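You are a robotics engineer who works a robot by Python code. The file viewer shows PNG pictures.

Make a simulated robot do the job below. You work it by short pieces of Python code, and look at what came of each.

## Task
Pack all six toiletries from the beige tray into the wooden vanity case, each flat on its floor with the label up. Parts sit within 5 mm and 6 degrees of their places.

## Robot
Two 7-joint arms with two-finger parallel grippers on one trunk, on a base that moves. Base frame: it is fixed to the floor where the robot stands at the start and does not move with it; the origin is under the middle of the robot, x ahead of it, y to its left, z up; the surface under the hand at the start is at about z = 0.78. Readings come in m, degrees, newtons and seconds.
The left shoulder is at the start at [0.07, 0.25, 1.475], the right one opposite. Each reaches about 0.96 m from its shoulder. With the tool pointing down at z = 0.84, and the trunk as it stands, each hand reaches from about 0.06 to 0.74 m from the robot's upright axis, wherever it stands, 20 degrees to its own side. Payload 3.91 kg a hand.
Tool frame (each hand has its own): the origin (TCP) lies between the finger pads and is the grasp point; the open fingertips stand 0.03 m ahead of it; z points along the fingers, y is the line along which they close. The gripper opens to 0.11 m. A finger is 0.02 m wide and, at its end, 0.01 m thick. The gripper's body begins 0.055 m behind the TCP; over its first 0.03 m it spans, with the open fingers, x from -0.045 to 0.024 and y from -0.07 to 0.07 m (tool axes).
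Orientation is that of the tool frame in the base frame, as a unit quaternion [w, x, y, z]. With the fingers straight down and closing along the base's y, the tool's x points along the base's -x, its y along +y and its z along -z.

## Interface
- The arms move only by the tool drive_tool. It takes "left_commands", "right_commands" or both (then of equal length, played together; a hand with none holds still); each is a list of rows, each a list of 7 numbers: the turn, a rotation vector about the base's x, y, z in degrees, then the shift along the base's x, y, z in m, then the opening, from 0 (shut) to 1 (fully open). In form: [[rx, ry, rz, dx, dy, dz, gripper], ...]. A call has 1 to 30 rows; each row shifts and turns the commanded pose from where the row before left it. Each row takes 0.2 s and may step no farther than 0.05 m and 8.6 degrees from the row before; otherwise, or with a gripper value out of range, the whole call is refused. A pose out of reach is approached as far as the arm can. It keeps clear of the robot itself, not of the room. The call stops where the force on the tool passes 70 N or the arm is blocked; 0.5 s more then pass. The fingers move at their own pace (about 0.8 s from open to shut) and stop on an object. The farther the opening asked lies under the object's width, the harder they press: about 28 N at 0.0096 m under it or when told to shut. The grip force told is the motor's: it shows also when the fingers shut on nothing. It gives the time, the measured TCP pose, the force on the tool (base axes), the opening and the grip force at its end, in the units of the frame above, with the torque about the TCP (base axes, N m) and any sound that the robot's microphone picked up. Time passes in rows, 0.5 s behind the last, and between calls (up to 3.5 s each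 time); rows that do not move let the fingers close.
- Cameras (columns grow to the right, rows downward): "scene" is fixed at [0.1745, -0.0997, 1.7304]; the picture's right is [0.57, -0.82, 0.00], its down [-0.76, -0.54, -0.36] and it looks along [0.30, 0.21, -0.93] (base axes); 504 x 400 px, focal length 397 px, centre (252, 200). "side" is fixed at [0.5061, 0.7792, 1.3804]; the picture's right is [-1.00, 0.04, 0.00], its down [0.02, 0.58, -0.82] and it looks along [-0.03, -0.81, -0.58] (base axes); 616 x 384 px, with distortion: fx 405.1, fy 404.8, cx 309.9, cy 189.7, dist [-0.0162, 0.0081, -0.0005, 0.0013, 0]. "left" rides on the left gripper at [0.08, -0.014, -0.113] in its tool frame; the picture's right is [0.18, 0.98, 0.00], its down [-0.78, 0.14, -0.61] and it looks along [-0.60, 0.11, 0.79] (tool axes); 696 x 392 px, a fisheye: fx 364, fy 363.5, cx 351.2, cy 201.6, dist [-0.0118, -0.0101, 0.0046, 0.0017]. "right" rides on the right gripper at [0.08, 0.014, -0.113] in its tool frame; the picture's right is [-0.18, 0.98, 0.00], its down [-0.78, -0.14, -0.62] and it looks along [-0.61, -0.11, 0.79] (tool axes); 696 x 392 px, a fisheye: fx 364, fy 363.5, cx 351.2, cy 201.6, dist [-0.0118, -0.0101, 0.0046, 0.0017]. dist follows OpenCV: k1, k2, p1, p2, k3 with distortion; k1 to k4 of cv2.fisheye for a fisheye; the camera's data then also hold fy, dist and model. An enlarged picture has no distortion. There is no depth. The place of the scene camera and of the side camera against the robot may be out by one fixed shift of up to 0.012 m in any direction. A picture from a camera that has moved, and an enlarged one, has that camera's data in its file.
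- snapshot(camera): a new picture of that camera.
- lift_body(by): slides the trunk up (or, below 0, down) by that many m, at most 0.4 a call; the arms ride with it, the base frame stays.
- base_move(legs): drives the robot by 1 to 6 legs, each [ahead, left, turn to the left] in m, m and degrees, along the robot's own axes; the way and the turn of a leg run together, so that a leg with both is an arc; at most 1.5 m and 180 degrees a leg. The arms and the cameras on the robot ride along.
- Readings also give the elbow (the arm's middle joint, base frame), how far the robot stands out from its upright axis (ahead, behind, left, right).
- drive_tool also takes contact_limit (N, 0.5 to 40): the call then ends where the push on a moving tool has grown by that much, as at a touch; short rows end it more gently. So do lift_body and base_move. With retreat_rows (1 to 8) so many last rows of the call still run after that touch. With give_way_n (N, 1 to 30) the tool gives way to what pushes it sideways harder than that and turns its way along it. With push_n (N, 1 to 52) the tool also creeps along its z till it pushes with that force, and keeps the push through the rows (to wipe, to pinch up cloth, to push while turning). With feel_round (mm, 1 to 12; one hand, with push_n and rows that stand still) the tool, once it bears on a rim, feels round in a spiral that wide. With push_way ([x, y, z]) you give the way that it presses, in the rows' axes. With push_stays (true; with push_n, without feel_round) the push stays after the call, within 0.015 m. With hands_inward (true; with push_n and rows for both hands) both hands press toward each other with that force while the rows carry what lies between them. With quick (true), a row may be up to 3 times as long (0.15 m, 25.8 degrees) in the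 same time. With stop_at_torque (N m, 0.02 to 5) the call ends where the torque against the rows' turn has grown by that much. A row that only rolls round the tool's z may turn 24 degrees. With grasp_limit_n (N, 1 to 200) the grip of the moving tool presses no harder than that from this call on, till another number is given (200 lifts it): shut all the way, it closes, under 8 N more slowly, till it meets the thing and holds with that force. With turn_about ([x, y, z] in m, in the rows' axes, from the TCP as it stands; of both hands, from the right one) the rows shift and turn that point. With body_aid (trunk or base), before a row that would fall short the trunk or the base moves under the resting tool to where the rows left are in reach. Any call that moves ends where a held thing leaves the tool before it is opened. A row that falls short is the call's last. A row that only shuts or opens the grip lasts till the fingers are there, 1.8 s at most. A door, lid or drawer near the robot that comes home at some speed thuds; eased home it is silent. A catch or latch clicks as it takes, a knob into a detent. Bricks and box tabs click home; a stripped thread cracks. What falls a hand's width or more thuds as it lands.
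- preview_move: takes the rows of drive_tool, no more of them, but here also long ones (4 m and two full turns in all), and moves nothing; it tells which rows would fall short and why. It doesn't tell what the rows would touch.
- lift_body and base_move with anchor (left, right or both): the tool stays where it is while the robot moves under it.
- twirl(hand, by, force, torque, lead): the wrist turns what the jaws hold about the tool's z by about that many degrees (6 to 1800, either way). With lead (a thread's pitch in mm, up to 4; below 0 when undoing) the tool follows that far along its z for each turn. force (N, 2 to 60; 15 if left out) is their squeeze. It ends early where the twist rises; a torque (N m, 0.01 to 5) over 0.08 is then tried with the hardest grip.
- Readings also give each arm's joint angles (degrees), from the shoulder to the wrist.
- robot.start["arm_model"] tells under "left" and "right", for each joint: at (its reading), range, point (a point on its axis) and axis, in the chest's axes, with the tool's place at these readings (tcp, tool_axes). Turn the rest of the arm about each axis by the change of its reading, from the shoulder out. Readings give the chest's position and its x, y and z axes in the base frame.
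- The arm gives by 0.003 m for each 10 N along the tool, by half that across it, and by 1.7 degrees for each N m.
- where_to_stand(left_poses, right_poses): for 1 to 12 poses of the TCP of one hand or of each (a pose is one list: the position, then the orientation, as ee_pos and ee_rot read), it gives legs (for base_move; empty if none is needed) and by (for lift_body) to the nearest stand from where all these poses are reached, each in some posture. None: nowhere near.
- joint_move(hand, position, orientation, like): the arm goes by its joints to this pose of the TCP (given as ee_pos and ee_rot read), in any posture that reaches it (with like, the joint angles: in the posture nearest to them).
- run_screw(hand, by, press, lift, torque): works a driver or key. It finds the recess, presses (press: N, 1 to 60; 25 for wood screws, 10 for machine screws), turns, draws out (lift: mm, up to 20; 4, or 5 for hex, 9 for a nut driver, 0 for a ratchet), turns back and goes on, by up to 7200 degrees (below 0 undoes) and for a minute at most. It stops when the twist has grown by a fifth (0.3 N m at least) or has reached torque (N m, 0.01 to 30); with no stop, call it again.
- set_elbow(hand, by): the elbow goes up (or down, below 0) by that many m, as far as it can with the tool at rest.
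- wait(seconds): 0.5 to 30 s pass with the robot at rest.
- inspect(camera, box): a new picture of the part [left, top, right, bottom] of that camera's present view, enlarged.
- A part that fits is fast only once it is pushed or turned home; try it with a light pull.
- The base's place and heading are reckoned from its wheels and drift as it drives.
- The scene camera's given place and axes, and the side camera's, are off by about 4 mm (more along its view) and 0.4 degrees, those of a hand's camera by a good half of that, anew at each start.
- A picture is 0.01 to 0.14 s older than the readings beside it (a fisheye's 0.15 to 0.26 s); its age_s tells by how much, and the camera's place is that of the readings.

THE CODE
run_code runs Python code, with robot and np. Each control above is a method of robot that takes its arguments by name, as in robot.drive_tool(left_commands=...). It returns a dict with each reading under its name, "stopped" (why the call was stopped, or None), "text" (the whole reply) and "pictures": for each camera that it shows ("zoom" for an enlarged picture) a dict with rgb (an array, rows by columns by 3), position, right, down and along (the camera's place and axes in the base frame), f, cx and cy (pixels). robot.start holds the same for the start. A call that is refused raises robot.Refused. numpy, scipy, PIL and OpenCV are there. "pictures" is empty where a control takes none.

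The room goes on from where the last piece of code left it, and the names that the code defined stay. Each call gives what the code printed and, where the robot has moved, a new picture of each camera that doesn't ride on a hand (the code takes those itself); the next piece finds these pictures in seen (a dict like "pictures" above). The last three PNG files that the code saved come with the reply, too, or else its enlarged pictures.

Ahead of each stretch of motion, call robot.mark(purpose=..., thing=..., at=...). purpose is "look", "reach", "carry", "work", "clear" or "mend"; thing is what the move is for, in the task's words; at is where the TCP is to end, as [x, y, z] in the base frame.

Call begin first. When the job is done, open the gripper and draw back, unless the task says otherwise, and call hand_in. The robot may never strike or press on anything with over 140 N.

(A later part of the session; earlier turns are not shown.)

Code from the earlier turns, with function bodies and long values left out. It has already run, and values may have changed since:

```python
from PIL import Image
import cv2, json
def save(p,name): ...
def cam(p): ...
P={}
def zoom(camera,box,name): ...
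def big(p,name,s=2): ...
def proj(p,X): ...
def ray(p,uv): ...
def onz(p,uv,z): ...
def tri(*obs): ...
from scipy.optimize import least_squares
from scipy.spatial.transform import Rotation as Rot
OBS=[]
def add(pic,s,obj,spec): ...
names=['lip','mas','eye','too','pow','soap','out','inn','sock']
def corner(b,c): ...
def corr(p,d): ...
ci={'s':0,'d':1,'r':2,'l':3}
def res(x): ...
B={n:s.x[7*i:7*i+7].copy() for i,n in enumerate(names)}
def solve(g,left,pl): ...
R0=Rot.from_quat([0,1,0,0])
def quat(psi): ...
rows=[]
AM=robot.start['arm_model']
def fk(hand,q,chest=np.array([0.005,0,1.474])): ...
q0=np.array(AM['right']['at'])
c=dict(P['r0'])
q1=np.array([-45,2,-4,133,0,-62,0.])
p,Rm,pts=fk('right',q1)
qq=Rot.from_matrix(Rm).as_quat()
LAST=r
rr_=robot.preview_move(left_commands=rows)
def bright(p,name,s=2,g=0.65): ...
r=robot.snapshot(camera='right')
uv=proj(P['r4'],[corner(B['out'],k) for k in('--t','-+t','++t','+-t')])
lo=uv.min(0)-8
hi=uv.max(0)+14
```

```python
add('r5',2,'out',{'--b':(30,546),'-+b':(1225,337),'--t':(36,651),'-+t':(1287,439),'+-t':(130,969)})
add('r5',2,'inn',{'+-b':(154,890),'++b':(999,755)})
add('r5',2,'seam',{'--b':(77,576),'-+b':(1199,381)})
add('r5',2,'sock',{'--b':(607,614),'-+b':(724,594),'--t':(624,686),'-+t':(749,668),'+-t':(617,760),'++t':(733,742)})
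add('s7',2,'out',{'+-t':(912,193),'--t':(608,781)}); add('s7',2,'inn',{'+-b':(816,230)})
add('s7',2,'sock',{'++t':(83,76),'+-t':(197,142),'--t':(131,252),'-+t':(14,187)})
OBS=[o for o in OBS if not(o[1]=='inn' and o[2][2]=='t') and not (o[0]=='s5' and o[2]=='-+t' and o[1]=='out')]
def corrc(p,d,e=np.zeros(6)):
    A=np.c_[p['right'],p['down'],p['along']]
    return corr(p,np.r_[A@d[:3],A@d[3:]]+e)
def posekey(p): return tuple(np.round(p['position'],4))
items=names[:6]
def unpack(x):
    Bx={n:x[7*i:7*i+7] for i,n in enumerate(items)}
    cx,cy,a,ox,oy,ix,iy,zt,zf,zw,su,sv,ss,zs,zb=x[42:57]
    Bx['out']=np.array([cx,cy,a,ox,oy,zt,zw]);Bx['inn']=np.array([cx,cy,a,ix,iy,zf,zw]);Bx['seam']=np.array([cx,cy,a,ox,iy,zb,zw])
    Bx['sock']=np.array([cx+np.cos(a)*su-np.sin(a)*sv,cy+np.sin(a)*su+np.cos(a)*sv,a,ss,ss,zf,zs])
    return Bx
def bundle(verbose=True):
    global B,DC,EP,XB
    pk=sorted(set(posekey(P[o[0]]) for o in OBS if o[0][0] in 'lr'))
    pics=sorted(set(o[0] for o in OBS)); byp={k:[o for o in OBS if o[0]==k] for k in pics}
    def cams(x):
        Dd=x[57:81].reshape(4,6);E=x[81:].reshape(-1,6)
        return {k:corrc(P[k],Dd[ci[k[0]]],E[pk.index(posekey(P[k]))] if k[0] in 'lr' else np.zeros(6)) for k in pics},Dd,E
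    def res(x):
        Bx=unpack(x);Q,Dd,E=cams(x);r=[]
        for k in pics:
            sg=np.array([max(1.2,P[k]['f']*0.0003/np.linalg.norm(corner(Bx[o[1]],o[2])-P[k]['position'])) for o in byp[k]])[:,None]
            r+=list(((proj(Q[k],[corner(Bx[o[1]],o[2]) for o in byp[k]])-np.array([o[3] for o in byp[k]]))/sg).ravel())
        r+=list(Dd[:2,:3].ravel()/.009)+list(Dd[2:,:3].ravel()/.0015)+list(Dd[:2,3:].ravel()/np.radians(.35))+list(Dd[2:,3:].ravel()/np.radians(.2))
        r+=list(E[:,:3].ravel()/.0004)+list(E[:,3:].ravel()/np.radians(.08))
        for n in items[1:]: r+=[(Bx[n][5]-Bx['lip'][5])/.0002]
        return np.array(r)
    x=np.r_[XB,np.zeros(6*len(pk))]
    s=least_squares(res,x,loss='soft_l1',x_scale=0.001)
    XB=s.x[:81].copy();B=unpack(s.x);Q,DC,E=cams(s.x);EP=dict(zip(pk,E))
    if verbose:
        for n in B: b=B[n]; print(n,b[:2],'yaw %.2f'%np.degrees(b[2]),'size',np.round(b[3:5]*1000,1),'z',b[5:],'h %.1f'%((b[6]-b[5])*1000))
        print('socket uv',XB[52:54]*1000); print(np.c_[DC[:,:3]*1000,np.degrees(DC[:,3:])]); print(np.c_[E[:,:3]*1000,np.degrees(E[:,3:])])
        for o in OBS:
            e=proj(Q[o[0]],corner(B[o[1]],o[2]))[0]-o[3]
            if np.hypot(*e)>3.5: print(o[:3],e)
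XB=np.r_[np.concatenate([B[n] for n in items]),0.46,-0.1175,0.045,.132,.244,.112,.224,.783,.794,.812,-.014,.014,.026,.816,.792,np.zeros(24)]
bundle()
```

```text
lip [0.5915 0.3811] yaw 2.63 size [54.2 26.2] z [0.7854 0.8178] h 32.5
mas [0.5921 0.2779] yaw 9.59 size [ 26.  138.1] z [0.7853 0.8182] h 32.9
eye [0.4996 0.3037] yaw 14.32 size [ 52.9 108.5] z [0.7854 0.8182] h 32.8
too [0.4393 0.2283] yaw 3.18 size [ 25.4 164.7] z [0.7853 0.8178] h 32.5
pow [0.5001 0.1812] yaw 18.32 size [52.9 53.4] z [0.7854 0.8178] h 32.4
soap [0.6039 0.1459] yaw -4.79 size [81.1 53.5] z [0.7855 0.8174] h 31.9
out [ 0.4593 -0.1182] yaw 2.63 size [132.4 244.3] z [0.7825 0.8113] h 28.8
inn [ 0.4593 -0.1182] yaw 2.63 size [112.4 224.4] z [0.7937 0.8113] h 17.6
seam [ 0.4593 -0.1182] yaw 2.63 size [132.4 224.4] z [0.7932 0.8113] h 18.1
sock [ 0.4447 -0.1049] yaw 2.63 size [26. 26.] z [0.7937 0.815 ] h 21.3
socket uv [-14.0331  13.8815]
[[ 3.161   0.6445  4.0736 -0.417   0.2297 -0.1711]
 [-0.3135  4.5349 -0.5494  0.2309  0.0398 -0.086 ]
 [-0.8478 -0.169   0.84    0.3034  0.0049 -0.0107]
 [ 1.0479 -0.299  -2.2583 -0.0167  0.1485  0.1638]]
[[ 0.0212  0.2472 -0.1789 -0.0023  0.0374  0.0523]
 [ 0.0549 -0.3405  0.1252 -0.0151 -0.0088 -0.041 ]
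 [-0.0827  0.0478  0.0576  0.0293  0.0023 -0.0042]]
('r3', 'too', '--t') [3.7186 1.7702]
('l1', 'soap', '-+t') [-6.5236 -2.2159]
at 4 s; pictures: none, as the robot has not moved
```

```python
def toolR(r,hand='left'):
    q=r[hand+'_ee_rot']; return Rot.from_quat([q[1],q[2],q[3],q[0]])
def yawof(r):
    M=(toolR(r)*R0.inv()).as_matrix(); return np.degrees(np.arctan2(M[1,0],M[0,0]))
def tiltof(r): return np.degrees(toolR(r).as_matrix()[:2,2])
CMD={'p':np.array(LAST['left_ee_pos']),'R':toolR(LAST),'g':1.0}
def brief(r):
    print('t',r['time_s'],'pos',np.array(r['left_ee_pos']),'yaw %.2f'%yawof(r),'tilt',np.round(tiltof(r),2),'F',r['left_wrist_force'],'T',r['left_ft_torque'],'w',r['left_grip_width'],'gf',r['left_finger_force'],'stopped',r['stopped'])
    print('  cmd',CMD['p'],'q',r['left_joint angles'],'right elbow',r['right_elbow'])
    extra=[l for l in r['text'].split('\n') if not l.startswith(('left_','right_','time_s','trunk','robot x','stands','chest'))]
    if extra: print('  ',extra)
def plan(pts,psi,g,n=None,rot_span=(0,1),g_span=(0,1),blend=0.03,vmax=0.042):
    """rows through corner points (blended), easing in and out; yaw goes to psi over rot_span"""
    W=[CMD['p']]+[np.array(p,float) for p in pts]
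    path=[W[0]]
    for i in range(1,len(W)-1):
        a=W[i-1]-W[i];b=W[i+1]-W[i]
        la=min(blend,np.linalg.norm(a)*(0.5 if i>1 else 0.6));lb=min(blend*2,np.linalg.norm(b)*0.5)
        if i==len(W)-2 and len(W)>3: la=min(blend*2,np.linalg.norm(a)*0.5);lb=min(blend,np.linalg.norm(b)*0.6)
        A=W[i]+a/np.linalg.norm(a)*la;Bq=W[i]+b/np.linalg.norm(b)*lb
        for t in np.linspace(0,1,12): path.append((1-t)**2*A+2*t*(1-t)*W[i]+t*t*Bq)
    path.append(W[-1]); path=np.array(path)
    sl=np.r_[0,np.cumsum(np.linalg.norm(np.diff(path,axis=0),axis=1))]
    Rt=Rot.from_euler('z',psi,degrees=True)*R0; rv=(Rt*CMD['R'].inv()).as_rotvec(degrees=True)
    def ease(t,a=0.25):
        t=np.clip(t,0,1); v=1/(1-a)
        return np.where(t<a,v*t*t/(2*a),np.where(t>1-a,1-v*(1-t)**2/(2*a),v*(t-a/2)))
    if n is None: n=int(max(2,np.ceil(sl[-1]/vmax/0.75),np.ceil(np.linalg.norm(rv)/8.3/0.85/(rot_span[1]-rot_span[0]))))
    t=np.arange(n+1)/n; s=ease(t)*sl[-1]
    X=np.c_[[np.interp(s,sl,path[:,k]) for k in range(3)]].T
    fr=ease((t-rot_span[0])/(rot_span[1]-rot_span[0]),0.15); fg=np.clip((t-g_span[0])/(g_span[1]-g_span[0]),0,1)
    rows=[[*(rv*(fr[i+1]-fr[i])),*(X[i+1]-X[i]),CMD['g']+(g-CMD['g'])*fg[i+1]] for i in range(n)]
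    return [[float(v) for v in row] for row in rows]
def run(rows,**kw):
    global LAST
    r=robot.drive_tool(left_commands=rows,**kw); LAST=r
    for row in rows:
        CMD['p']=CMD['p']+np.array(row[3:6]); CMD['R']=Rot.from_rotvec(row[:3],degrees=True)*CMD['R']; CMD['g']=row[6]
    brief(r)
    if r['stopped']: CMD['p']=np.array(r['left_ee_pos']); CMD['R']=toolR(r)
    return r
def mark(purpose,thing,at): robot.mark(purpose=purpose,thing=thing,at=[round(float(v),4) for v in at])
def zoomat(camera,pts,name,pad=10):
    base=robot.snapshot(camera=camera)['pictures'][camera]; P[name+'_full']=base
    uv=proj(base,pts); h,w=base['rgb'].shape[:2]
    lo=np.maximum(uv.min(0)-pad,0);hi=np.minimum(uv.max(0)+pad,[w,h])
    return zoom(camera,[int(lo[0]),int(lo[1]),int(hi[0]),int(hi[1])],name)
CS=['--','-+','++','+-']
def allc(b): return [corner(b,c+z) for c in CS for z in 'tb']
def cc(k): return corrc(P[k],DC[ci[k[0]]],EP.get(posekey(P[k]),np.zeros(6)) if k[0] in 'lr' else np.zeros(6))
def overlay(k,boxes,name,s=2,g=0.8):
    im=np.asarray(P[k]['rgb']).astype(float); im=cv2.resize((255*(im/255)**g).astype(np.uint8),None,fx=s,fy=s,interpolation=cv2.INTER_CUBIC)
    q=cc(k)
    for b in boxes:
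        for c in CS:
            for z in 'tb':
                uv=proj(q,corner(b,c+z))[0]*s
                if np.all(np.abs(uv)<5000): cv2.circle(im,(int(round(uv[0])),int(round(uv[1]))),3,(255,255,0) if z=='t' else (0,255,255),1,cv2.LINE_AA)
    Image.fromarray(im).save(name)
b=B['too']; tgt=[b[0],b[1],0.872]
mark('reach','toothbrush',[b[0],b[1],0.835])
rows=plan([[b[0]+0.01,b[1]+0.005,0.93],tgt],np.degrees(b[2])-90,0.42)
print(len(rows),robot.preview_move(left_commands=rows)['text'])
r=run(rows)
r=robot.snapshot(camera='left'); P['l3']=r['pictures']['left']; overlay('l3',[B[n] for n in items],'a.png',2)
zoomat('left',allc(B['too']),'l4'); overlay('l4',[B[n] for n in items],'b.png',1.5)
```

```text
13 every row is in reach
t 7.0 pos [0.4395 0.2282 0.8719] yaw -86.60 tilt [-0.15 -0.33] F [-0.4, 0.5, -0.6] T [-0.01, -0.02, -0.01] w 0.0462 gf 0.1 stopped None
  cmd [0.4393 0.2283 0.872 ] q [24.2, 39.7, -64.8, 94.3, 40.8, -72.4, -35.7] right elbow [-0.1993, -0.271, 1.1806]
   ["left joints allow a turn about the tool's z of: [170.0, -260.0]"]
at 7 s; pictures: scene, side, a.png, l4.png, b.png
```

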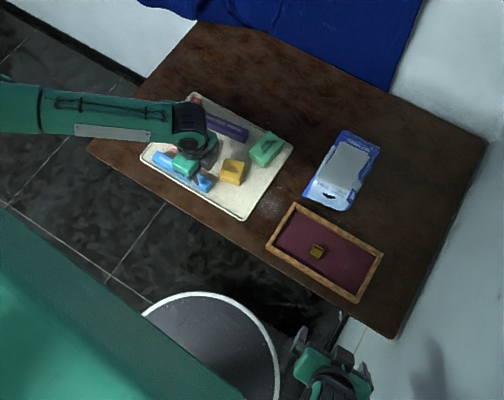

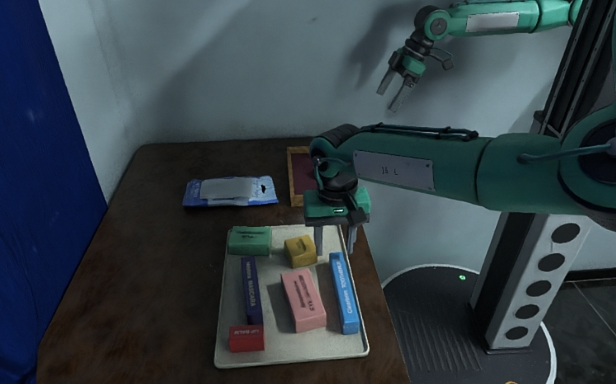

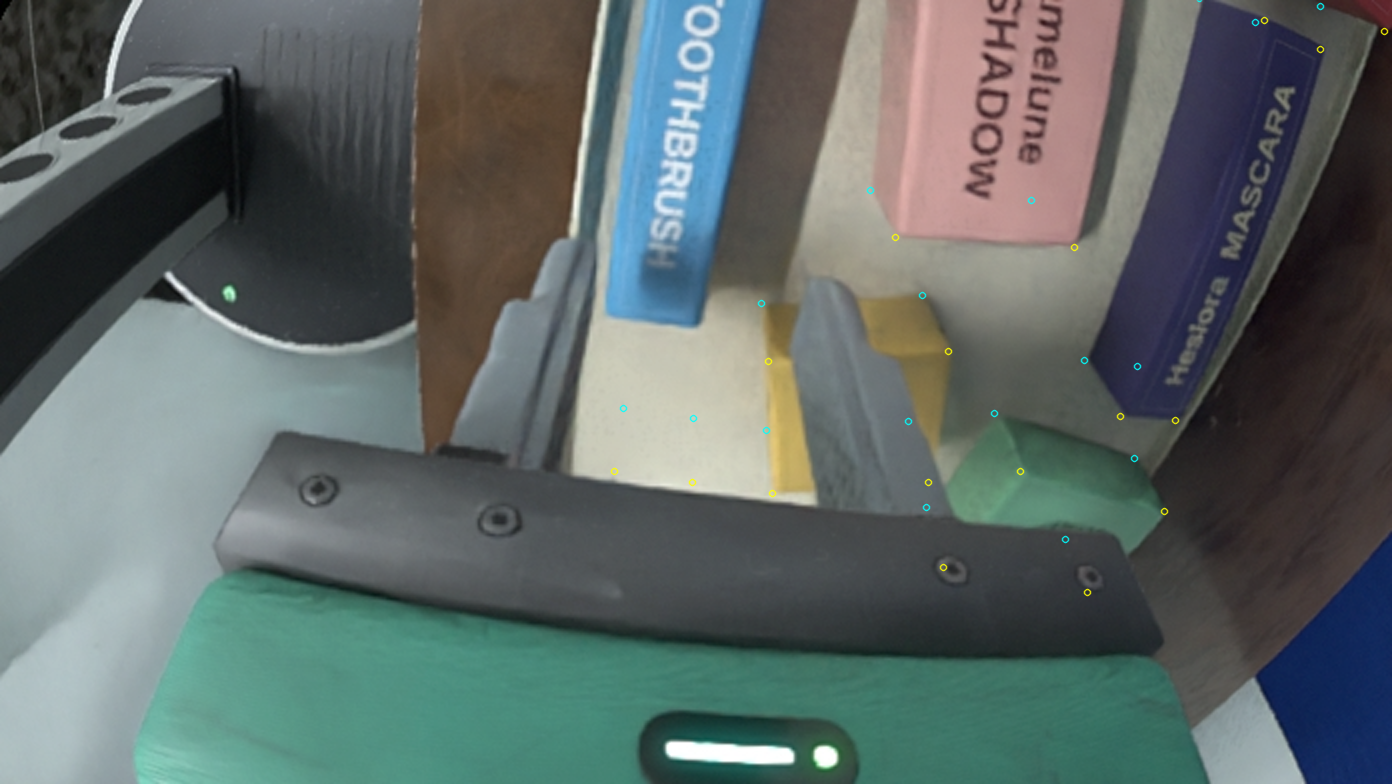

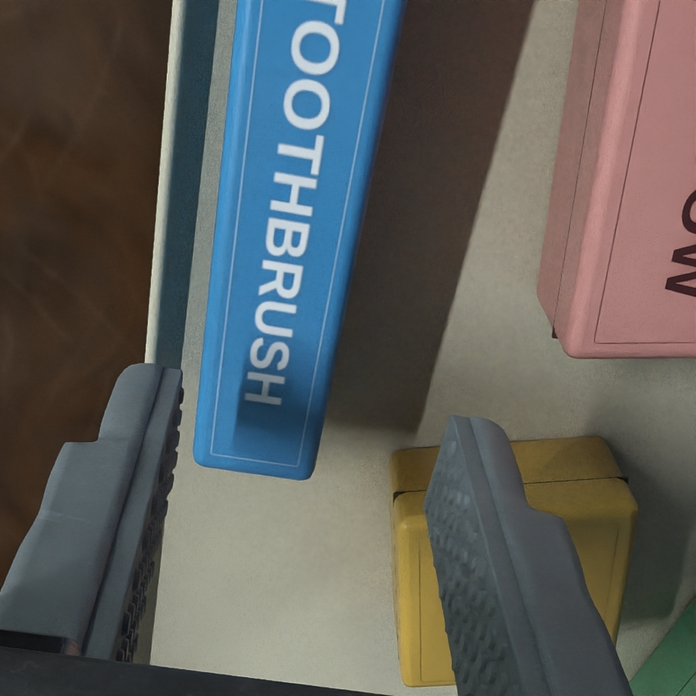

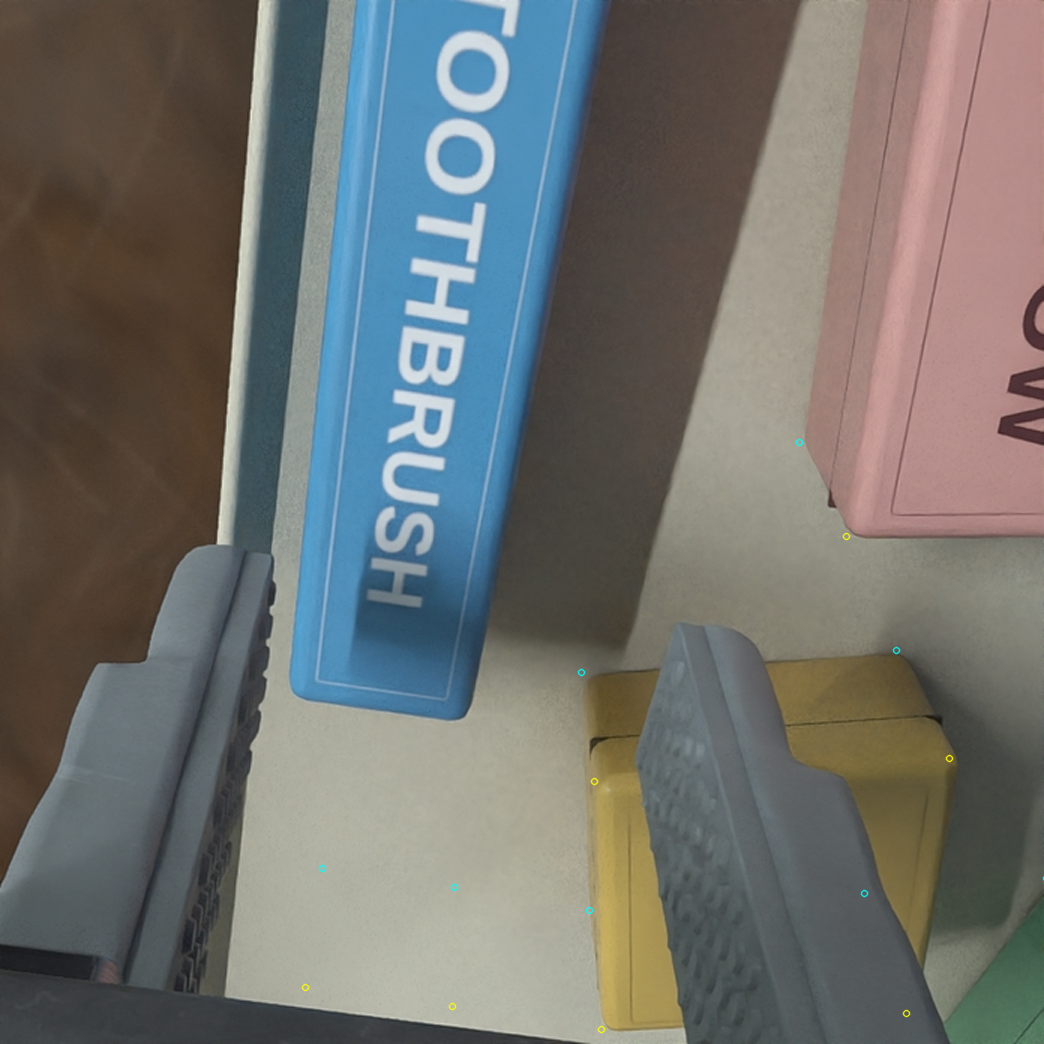

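```python
zoom('side',[290,246,392,310],'d7'); zoom('side',[290,280,392,344],'d8'); zoom('scene',[140,136,224,202],'s8')
overlay('d7',[B[n] for n in items],'a.png',2,1); overlay('d8',[B[n] for n in items],'b.png',2,1); overlay('s8',[B[n] for n in items],'c.png',2,1)
```

```text
at 7 s; pictures: a.png, b.png, c.png
```

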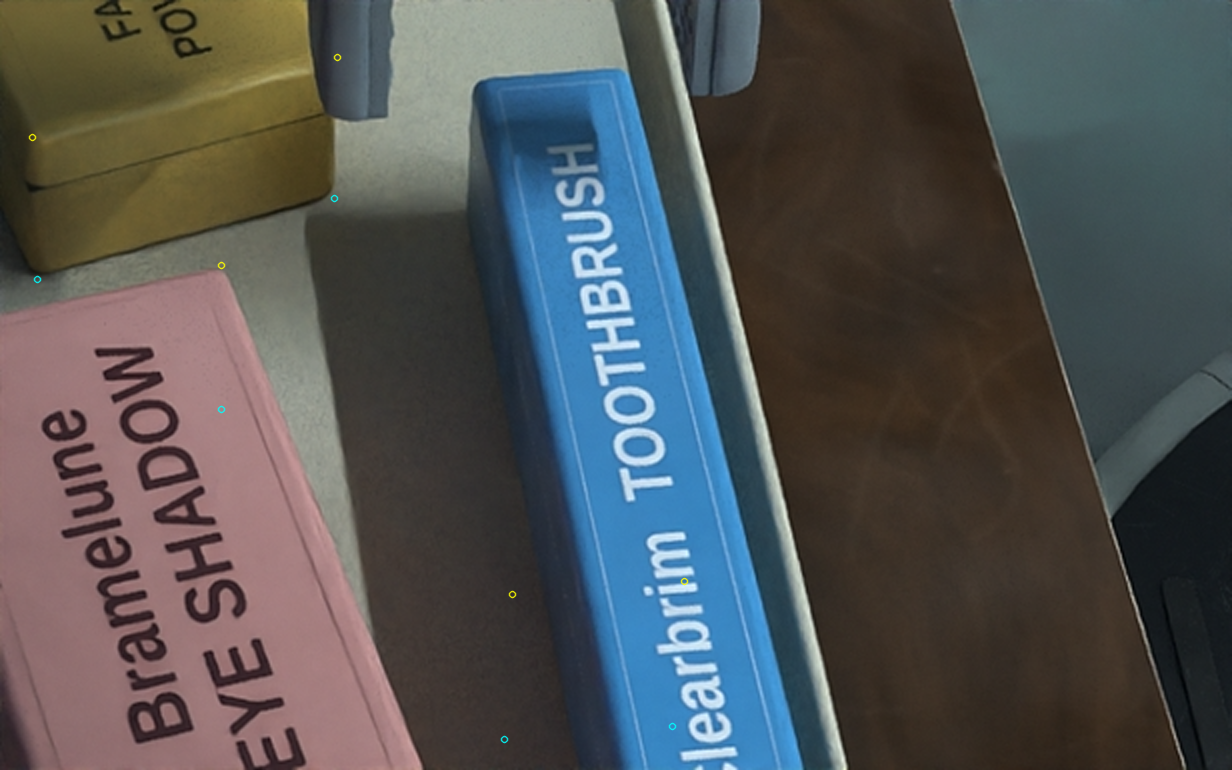

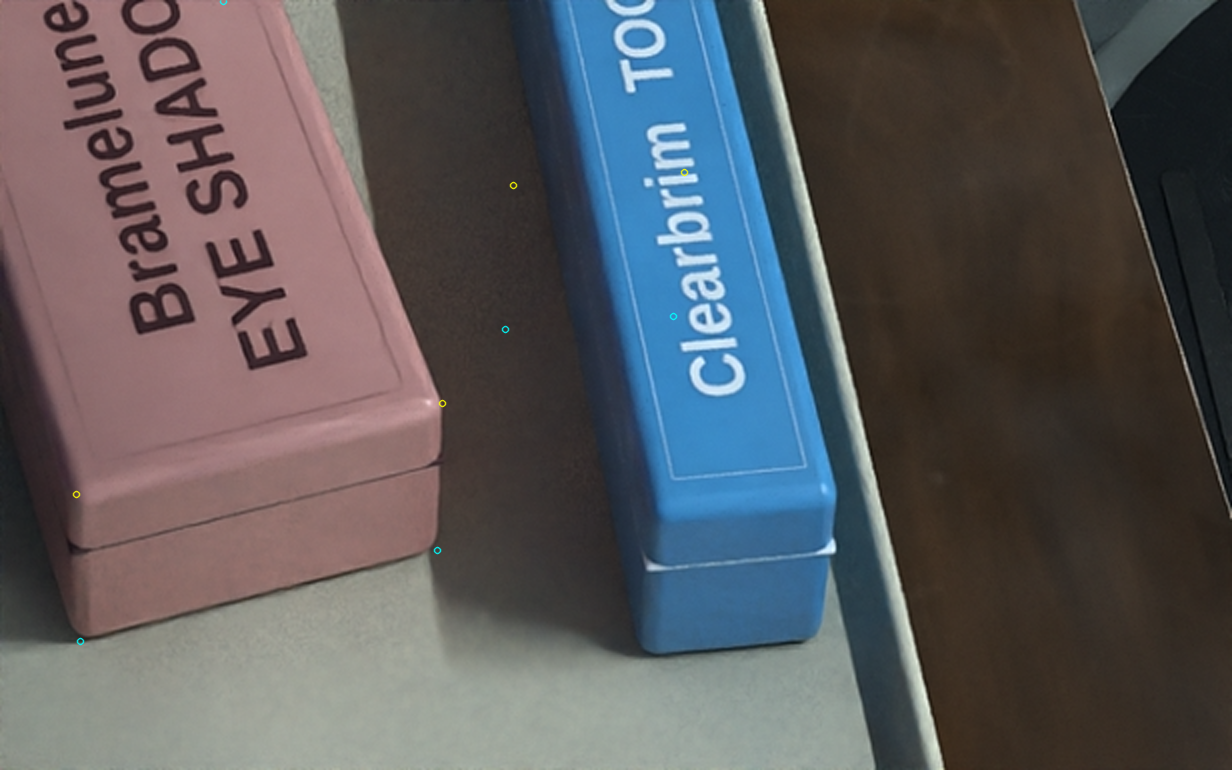

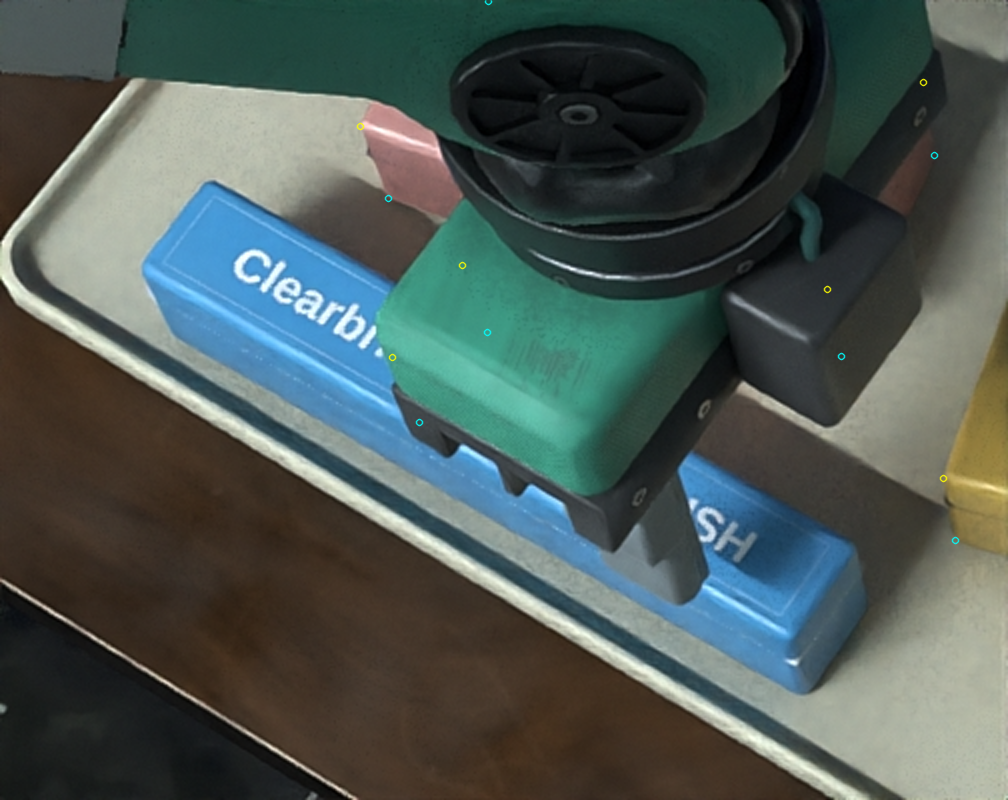

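```python
zoom('scene',[258,196,392,306],'s9'); overlay('s9',[B[n] for n in ('out','inn','sock')],'a.png',2,0.7)
zoom('side',[200,215,380,375],'d9'); overlay('d9',[B[n] for n in items],'b.png',2,1)
zoom('left',[250,0,420,40],'l5'); overlay('l5',[B[n] for n in items],'c.png',1.5,1)
```

```text
at 7 s; pictures: b.png, l5.png, c.png
```

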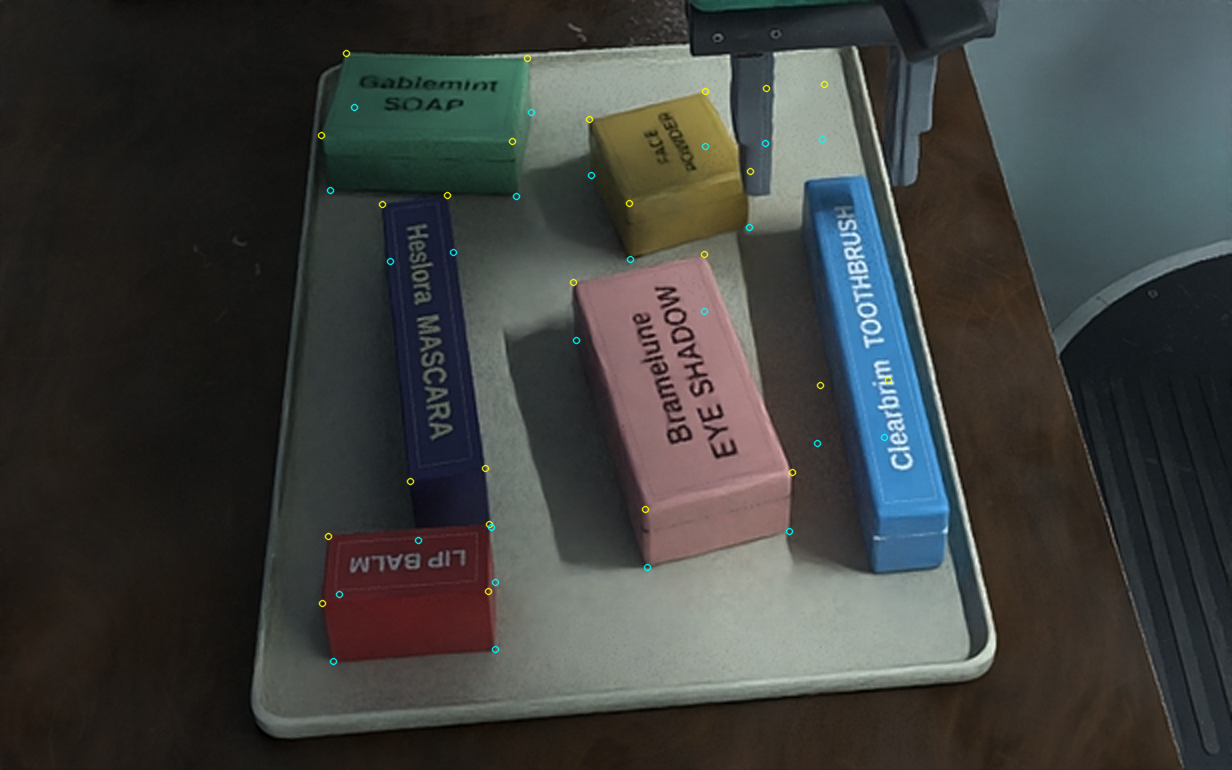

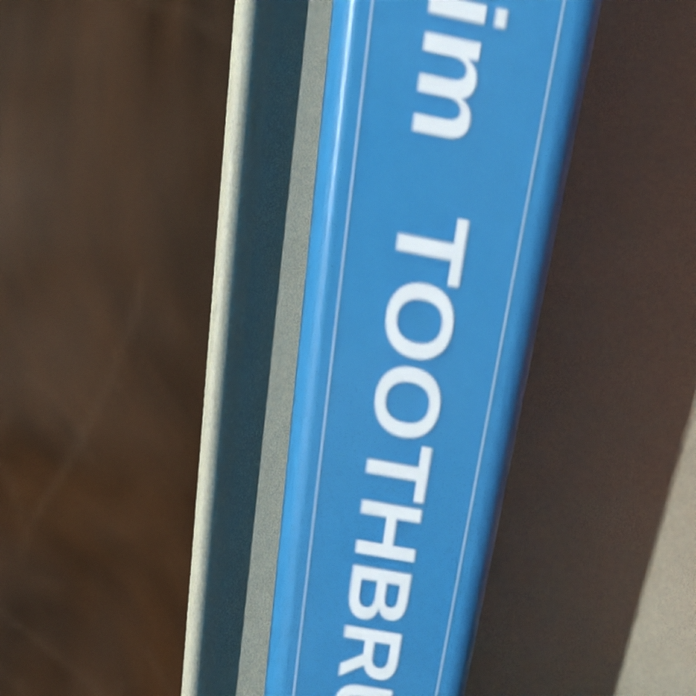

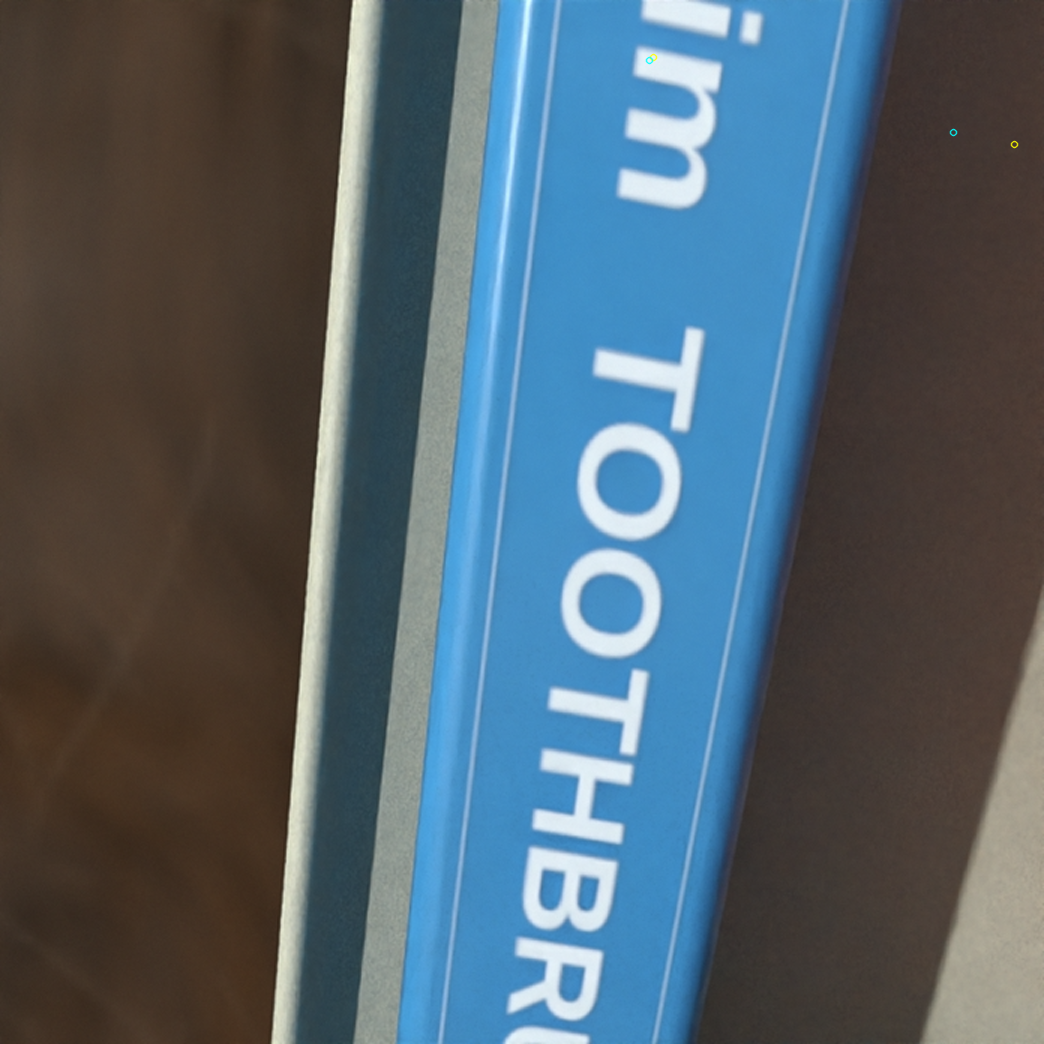

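```python
zoom('left',[530,0,696,230],'l6'); overlay('l6',[B[n] for n in items],'a.png',1.5,0.7)
def toolpts(r,T): return np.array(r['left_ee_pos'])+toolR(r).apply(T)
def dots(k,pts,name,s=2,g=0.8):
    im=np.asarray(P[k]['rgb']).astype(float); im=cv2.resize((255*(im/255)**g).astype(np.uint8),None,fx=s,fy=s,interpolation=cv2.INTER_CUBIC)
    for uv in proj(cc(k),pts)*s:
        if np.all(np.abs(uv)<5000): cv2.circle(im,(int(round(uv[0])),int(round(uv[1]))),3,(255,255,0),1,cv2.LINE_AA)
    Image.fromarray(im).save(name)
w=LAST['left_grip_width']
FT=toolpts(LAST,[[sx*0.01,sy*(w/2+d),0.03] for sx in(-1,1) for sy in(-1,1) for d in (0,0.01)])
dots('l4',FT,'b.png',1.5)
r=robot.inspect(camera='side',box=[290,210,392,274]); P['d10']=r['pictures']['zoom']; dots('d10',FT,'c.png',2)
```

```text
at 7 s; pictures: a.png, b.png, c.png
```

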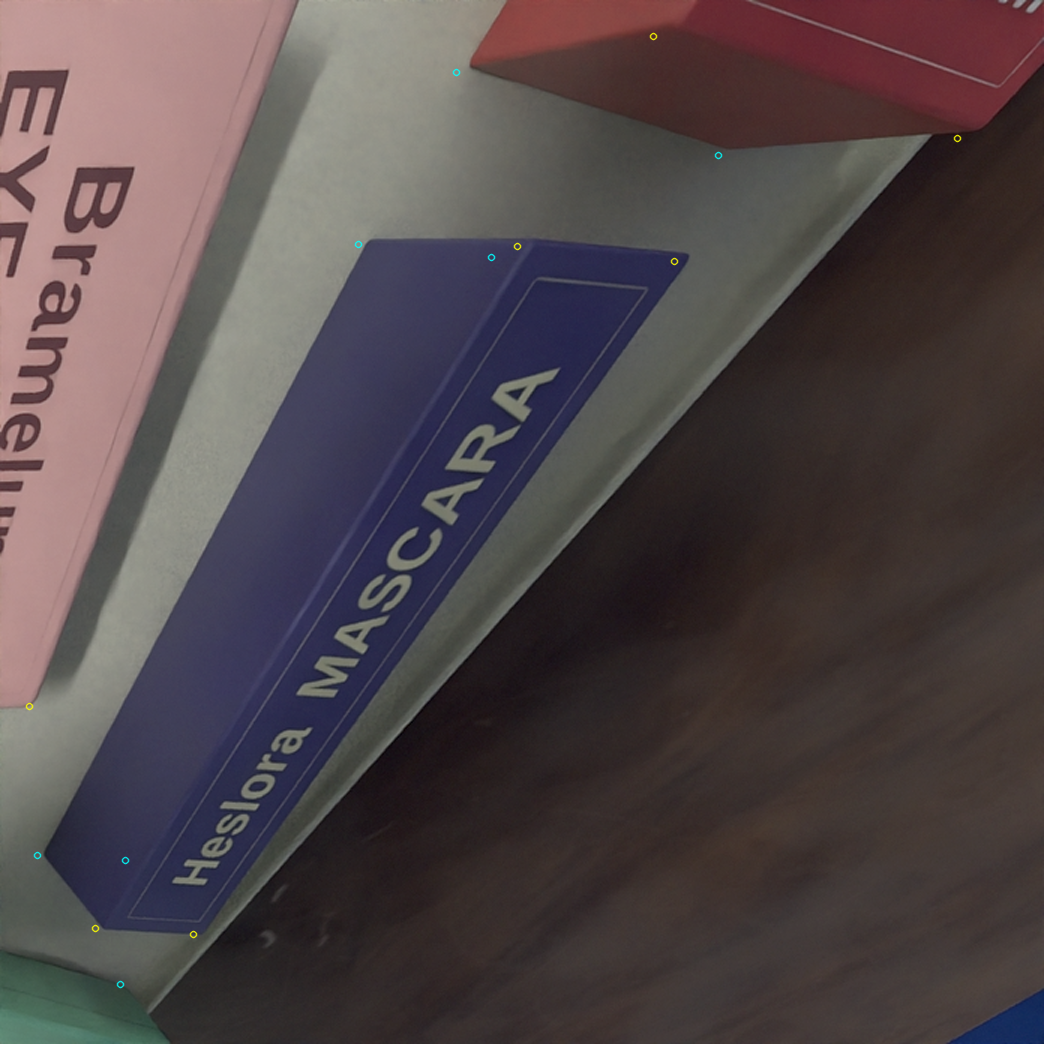

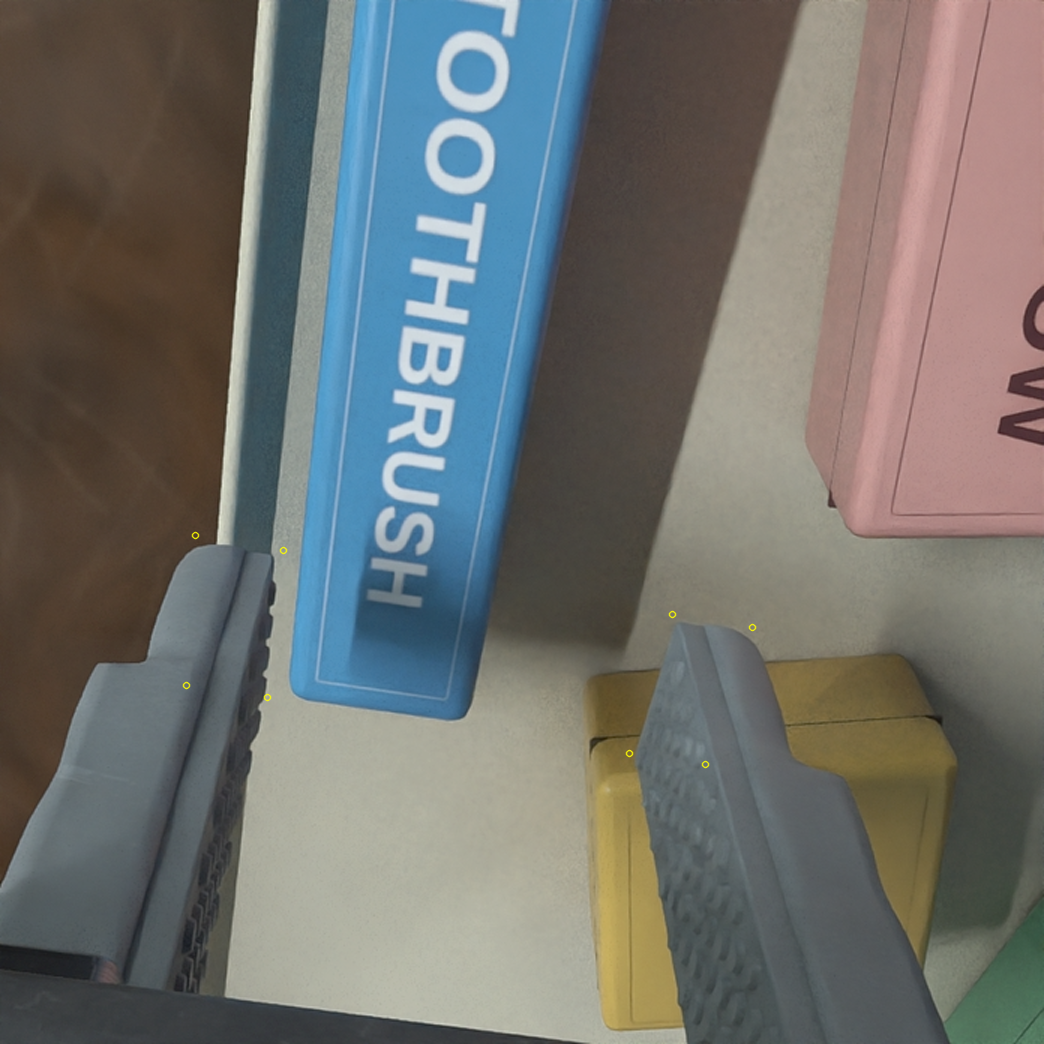

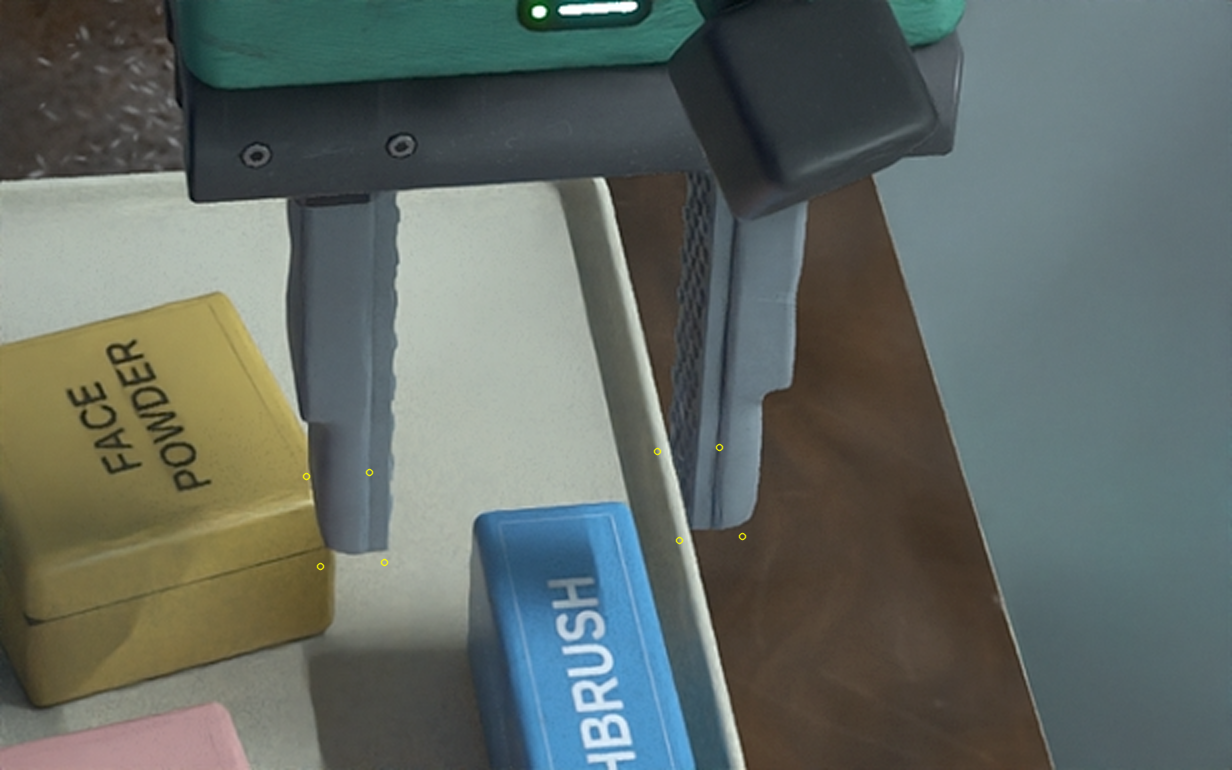

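```python
add('l6',1.5,'mas',{'-+b':(368,240),'-+t':(533,238),'++t':(690,255),'--b':(44,855),'--t':(103,929),'+-t':(203,934)})
add('l6',1.5,'lip',{'--b':(469,66),'+-b':(731,149),'--t':(680,24),'+-t':(980,129)})
add('l4',1.5,'too2',{'--t':(289,697),'+-t':(466,722)})
add('d7',2,'too2',{'+-t':(475,80),'--t':(627,67)}); add('d8',2,'too2',{'++t':(655,508),'-+t':(836,493),'++b':(644,657),'-+b':(820,641)})
add('s8',2,'too2',{'++t':(210,178),'-+t':(140,269),'-+b':(167,337),'+-t':(855,543),'--t':(793,636),'--b':(807,697)})
FOBS=[('l4',LAST,+1,np.array([680,624])/1.5),('l4',LAST,-1,np.array([272,555])/1.5),('d10',LAST,+1,np.array([387,551])/2),('d10',LAST,-1,np.array([690,529])/2)]
EXTRA={'too2':np.r_[0.425,0.285,B['too'][2:]]}
XF=np.array([0.01,0,0.03])
def bundle(verbose=True):
    global B,DC,EP,XB,XF
    pics=sorted(set(o[0] for o in OBS)|set(o[0] for o in FOBS)); byp={k:[o for o in OBS if o[0]==k] for k in pics}
    pk=sorted(set(posekey(P[k]) for k in pics if k[0] in 'lr')); ex=list(EXTRA); ne=7*len(ex)
    def objs(x):
        Bx=unpack(x)
        for i,n in enumerate(ex): Bx[n]=x[84+7*i:91+7*i]
        return Bx
    def cams(x):
        Dd=x[57:81].reshape(4,6);E=x[84+ne:].reshape(-1,6)
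        return {k:corrc(P[k],Dd[ci[k[0]]],E[pk.index(posekey(P[k]))] if k[0] in 'lr' else np.zeros(6)) for k in pics},Dd,E
    SG={k:np.array([max(1.2,P[k]['f']*0.0003/np.linalg.norm(corner({**B,**EXTRA}[o[1]],o[2])-P[k]['position'])) for o in byp[k]])[:,None] for k in pics if byp[k]}
    FR=[(np.array(o[1]['left_ee_pos']),toolR(o[1]).as_matrix(),o[1]['left_grip_width']) for o in FOBS]
    def res(x):
        Bx=objs(x);Q,Dd,E=cams(x);r=[]
        for k in SG:
            r+=list(((proj(Q[k],[corner(Bx[o[1]],o[2]) for o in byp[k]])-np.array([o[3] for o in byp[k]]))/SG[k]).ravel())
        f=x[81:84]
        for (k,_,sy,uv),(pp,RR,w) in zip(FOBS,FR):
            r+=list((proj(Q[k],pp+RR@np.array([f[0],sy*(w/2+f[1]),f[2]]))[0]-uv)/2)
        r+=list((f-[0.0095,0,0.03])/0.001)
        r+=list(Dd[:2,:3].ravel()/.009)+list(Dd[2:,:3].ravel()/.0015)+list(Dd[:2,3:].ravel()/np.radians(.35))+list(Dd[2:,3:].ravel()/np.radians(.2))
        r+=list(E[:,:3].ravel()/.0004)+list(E[:,3:].ravel()/np.radians(.1))
        for n in items[1:]: r+=[(Bx[n][5]-Bx['lip'][5])/.0002]
        r+=list((Bx['too2'][3:]-Bx['too'][3:])/.0002)
        r+=[(Bx['inn'][4]-.224)/.0002,(Bx['out'][4]-.244)/.0002]
        return np.array(r)
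    x=np.r_[XB,XF,np.concatenate([EXTRA[n] for n in ex]),np.zeros(6*len(pk))]
    s=least_squares(res,x,loss='soft_l1',x_scale=0.001,max_nfev=25)
    XB=s.x[:81].copy();XF=s.x[81:84].copy();B=objs(s.x);Q,DC,E=cams(s.x);EP=dict(zip(pk,E))
    for n in ex: EXTRA[n]=B[n]
    if verbose:
        for n in B: b=B[n]; print(n,b[:2],'yaw %.2f'%np.degrees(b[2]),'size',np.round(b[3:5]*1000,1),'z',b[5:],'h %.1f'%((b[6]-b[5])*1000))
        print('socket uv',XB[52:54]*1000,'finger',XF*1000); print(np.c_[DC[:,:3]*1000,np.degrees(DC[:,3:])]); print(np.c_[np.array(pk),E[:,:3]*1000,np.degrees(E[:,3:])])
        for o in OBS:
            e=proj(Q[o[0]],corner(B[o[1]],o[2]))[0]-o[3]
            if np.hypot(*e)>3.5: print(o[:3],e)
bundle()
```

```text
lip [0.5923 0.381 ] yaw 2.55 size [54.  26.1] z [0.7846 0.8173] h 32.8
mas [0.5928 0.278 ] yaw 9.61 size [ 26.  137.8] z [0.7845 0.8174] h 33.0
eye [0.5004 0.3037] yaw 14.33 size [ 52.9 108.3] z [0.7846 0.8175] h 32.8
too [0.4401 0.2284] yaw 3.19 size [ 25.3 164.3] z [0.7845 0.8172] h 32.7
pow [0.5009 0.1814] yaw 18.34 size [52.9 53.3] z [0.7847 0.8171] h 32.4
soap [0.6046 0.1462] yaw -4.77 size [80.9 53.4] z [0.7847 0.8166] h 31.9
out [ 0.4601 -0.1175] yaw 2.63 size [132.3 244. ] z [0.7818 0.8105] h 28.7
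inn [ 0.4601 -0.1175] yaw 2.63 size [112.2 224. ] z [0.7929 0.8105] h 17.6
seam [ 0.4601 -0.1175] yaw 2.63 size [132.3 224. ] z [0.7925 0.8105] h 18.0
sock [ 0.4455 -0.1043] yaw 2.63 size [26. 26.] z [0.7929 0.8142] h 21.2
too2 [0.4268 0.2853] yaw 4.08 size [ 25.3 164.3] z [0.7845 0.8172] h 32.7
socket uv [-14.018   13.8664] finger [ 9.5382  0.6645 29.132 ]
[[ 2.6636  1.0082  6.5252 -0.3652  0.2715 -0.1732]
 [-1.6667  4.7562  0.6428  0.1902  0.071  -0.1239]
 [-0.2379 -0.4627  2.2876  0.2926  0.0129 -0.0028]
 [ 1.0965 -0.2856  0.0159  0.0921  0.1322  0.1687]]
[[ 0.1319 -0.2211  1.0417  0.0572  0.2532 -0.2442 -0.0047  0.0709  0.0644]
 [ 0.4041 -0.1117  1.1514  0.0565 -0.2724  0.1427 -0.0136 -0.0196 -0.0501]
 [ 0.4199  0.3068  0.9845  0.0178 -0.0349 -0.3409  0.0588 -0.0173 -0.0005]
 [ 0.5419  0.3379  1.1801 -0.0607  0.0435  0.3127  0.0173 -0.0221 -0.0079]]
('r3', 'too', '--t') [4.0473 1.8626]
('l1', 'soap', '-+t') [-6.8109 -2.406 ]
('l6', 'lip', '--t') [-4.1298  0.9777]
('s8', 'too2', '-+b') [ 3.7245 -0.3821]
at 7 s; pictures: none, as the robot has not moved
```

```python
b=B['too2']; tgt=[b[0],b[1],0.835]
mark('reach','toothbrush',tgt)
r=run(plan([[b[0],b[1],0.868],tgt],np.degrees(b[2])-90,0.42,n=6,rot_span=(0,0.6),blend=0.012))
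r=robot.snapshot(camera='left'); P['l7']=r['pictures']['left']; overlay('l7',[B['too2'],B['eye']],'a.png',2)
zoom('side',[290,246,392,344],'d11'); overlay('d11',[B['too2']],'b.png',2,1)
```

```text
t 8.7 pos [0.4264 0.285  0.834 ] yaw -86.27 tilt [-0.15 -0.49] F [0.5, -0.2, -0.7] T [-0.01, 0.0, -0.02] w 0.0462 gf 0.1 stopped None
  cmd [0.4268 0.2853 0.835 ] q [21.2, 43.5, -64.2, 89.6, 42.3, -64.7, -40.5] right elbow [-0.1993, -0.271, 1.1806]
   ["left joints allow a turn about the tool's z of: [170.0, -270.0]"]
at 9 s; pictures: scene, side, a.png, d11.png, b.png
```

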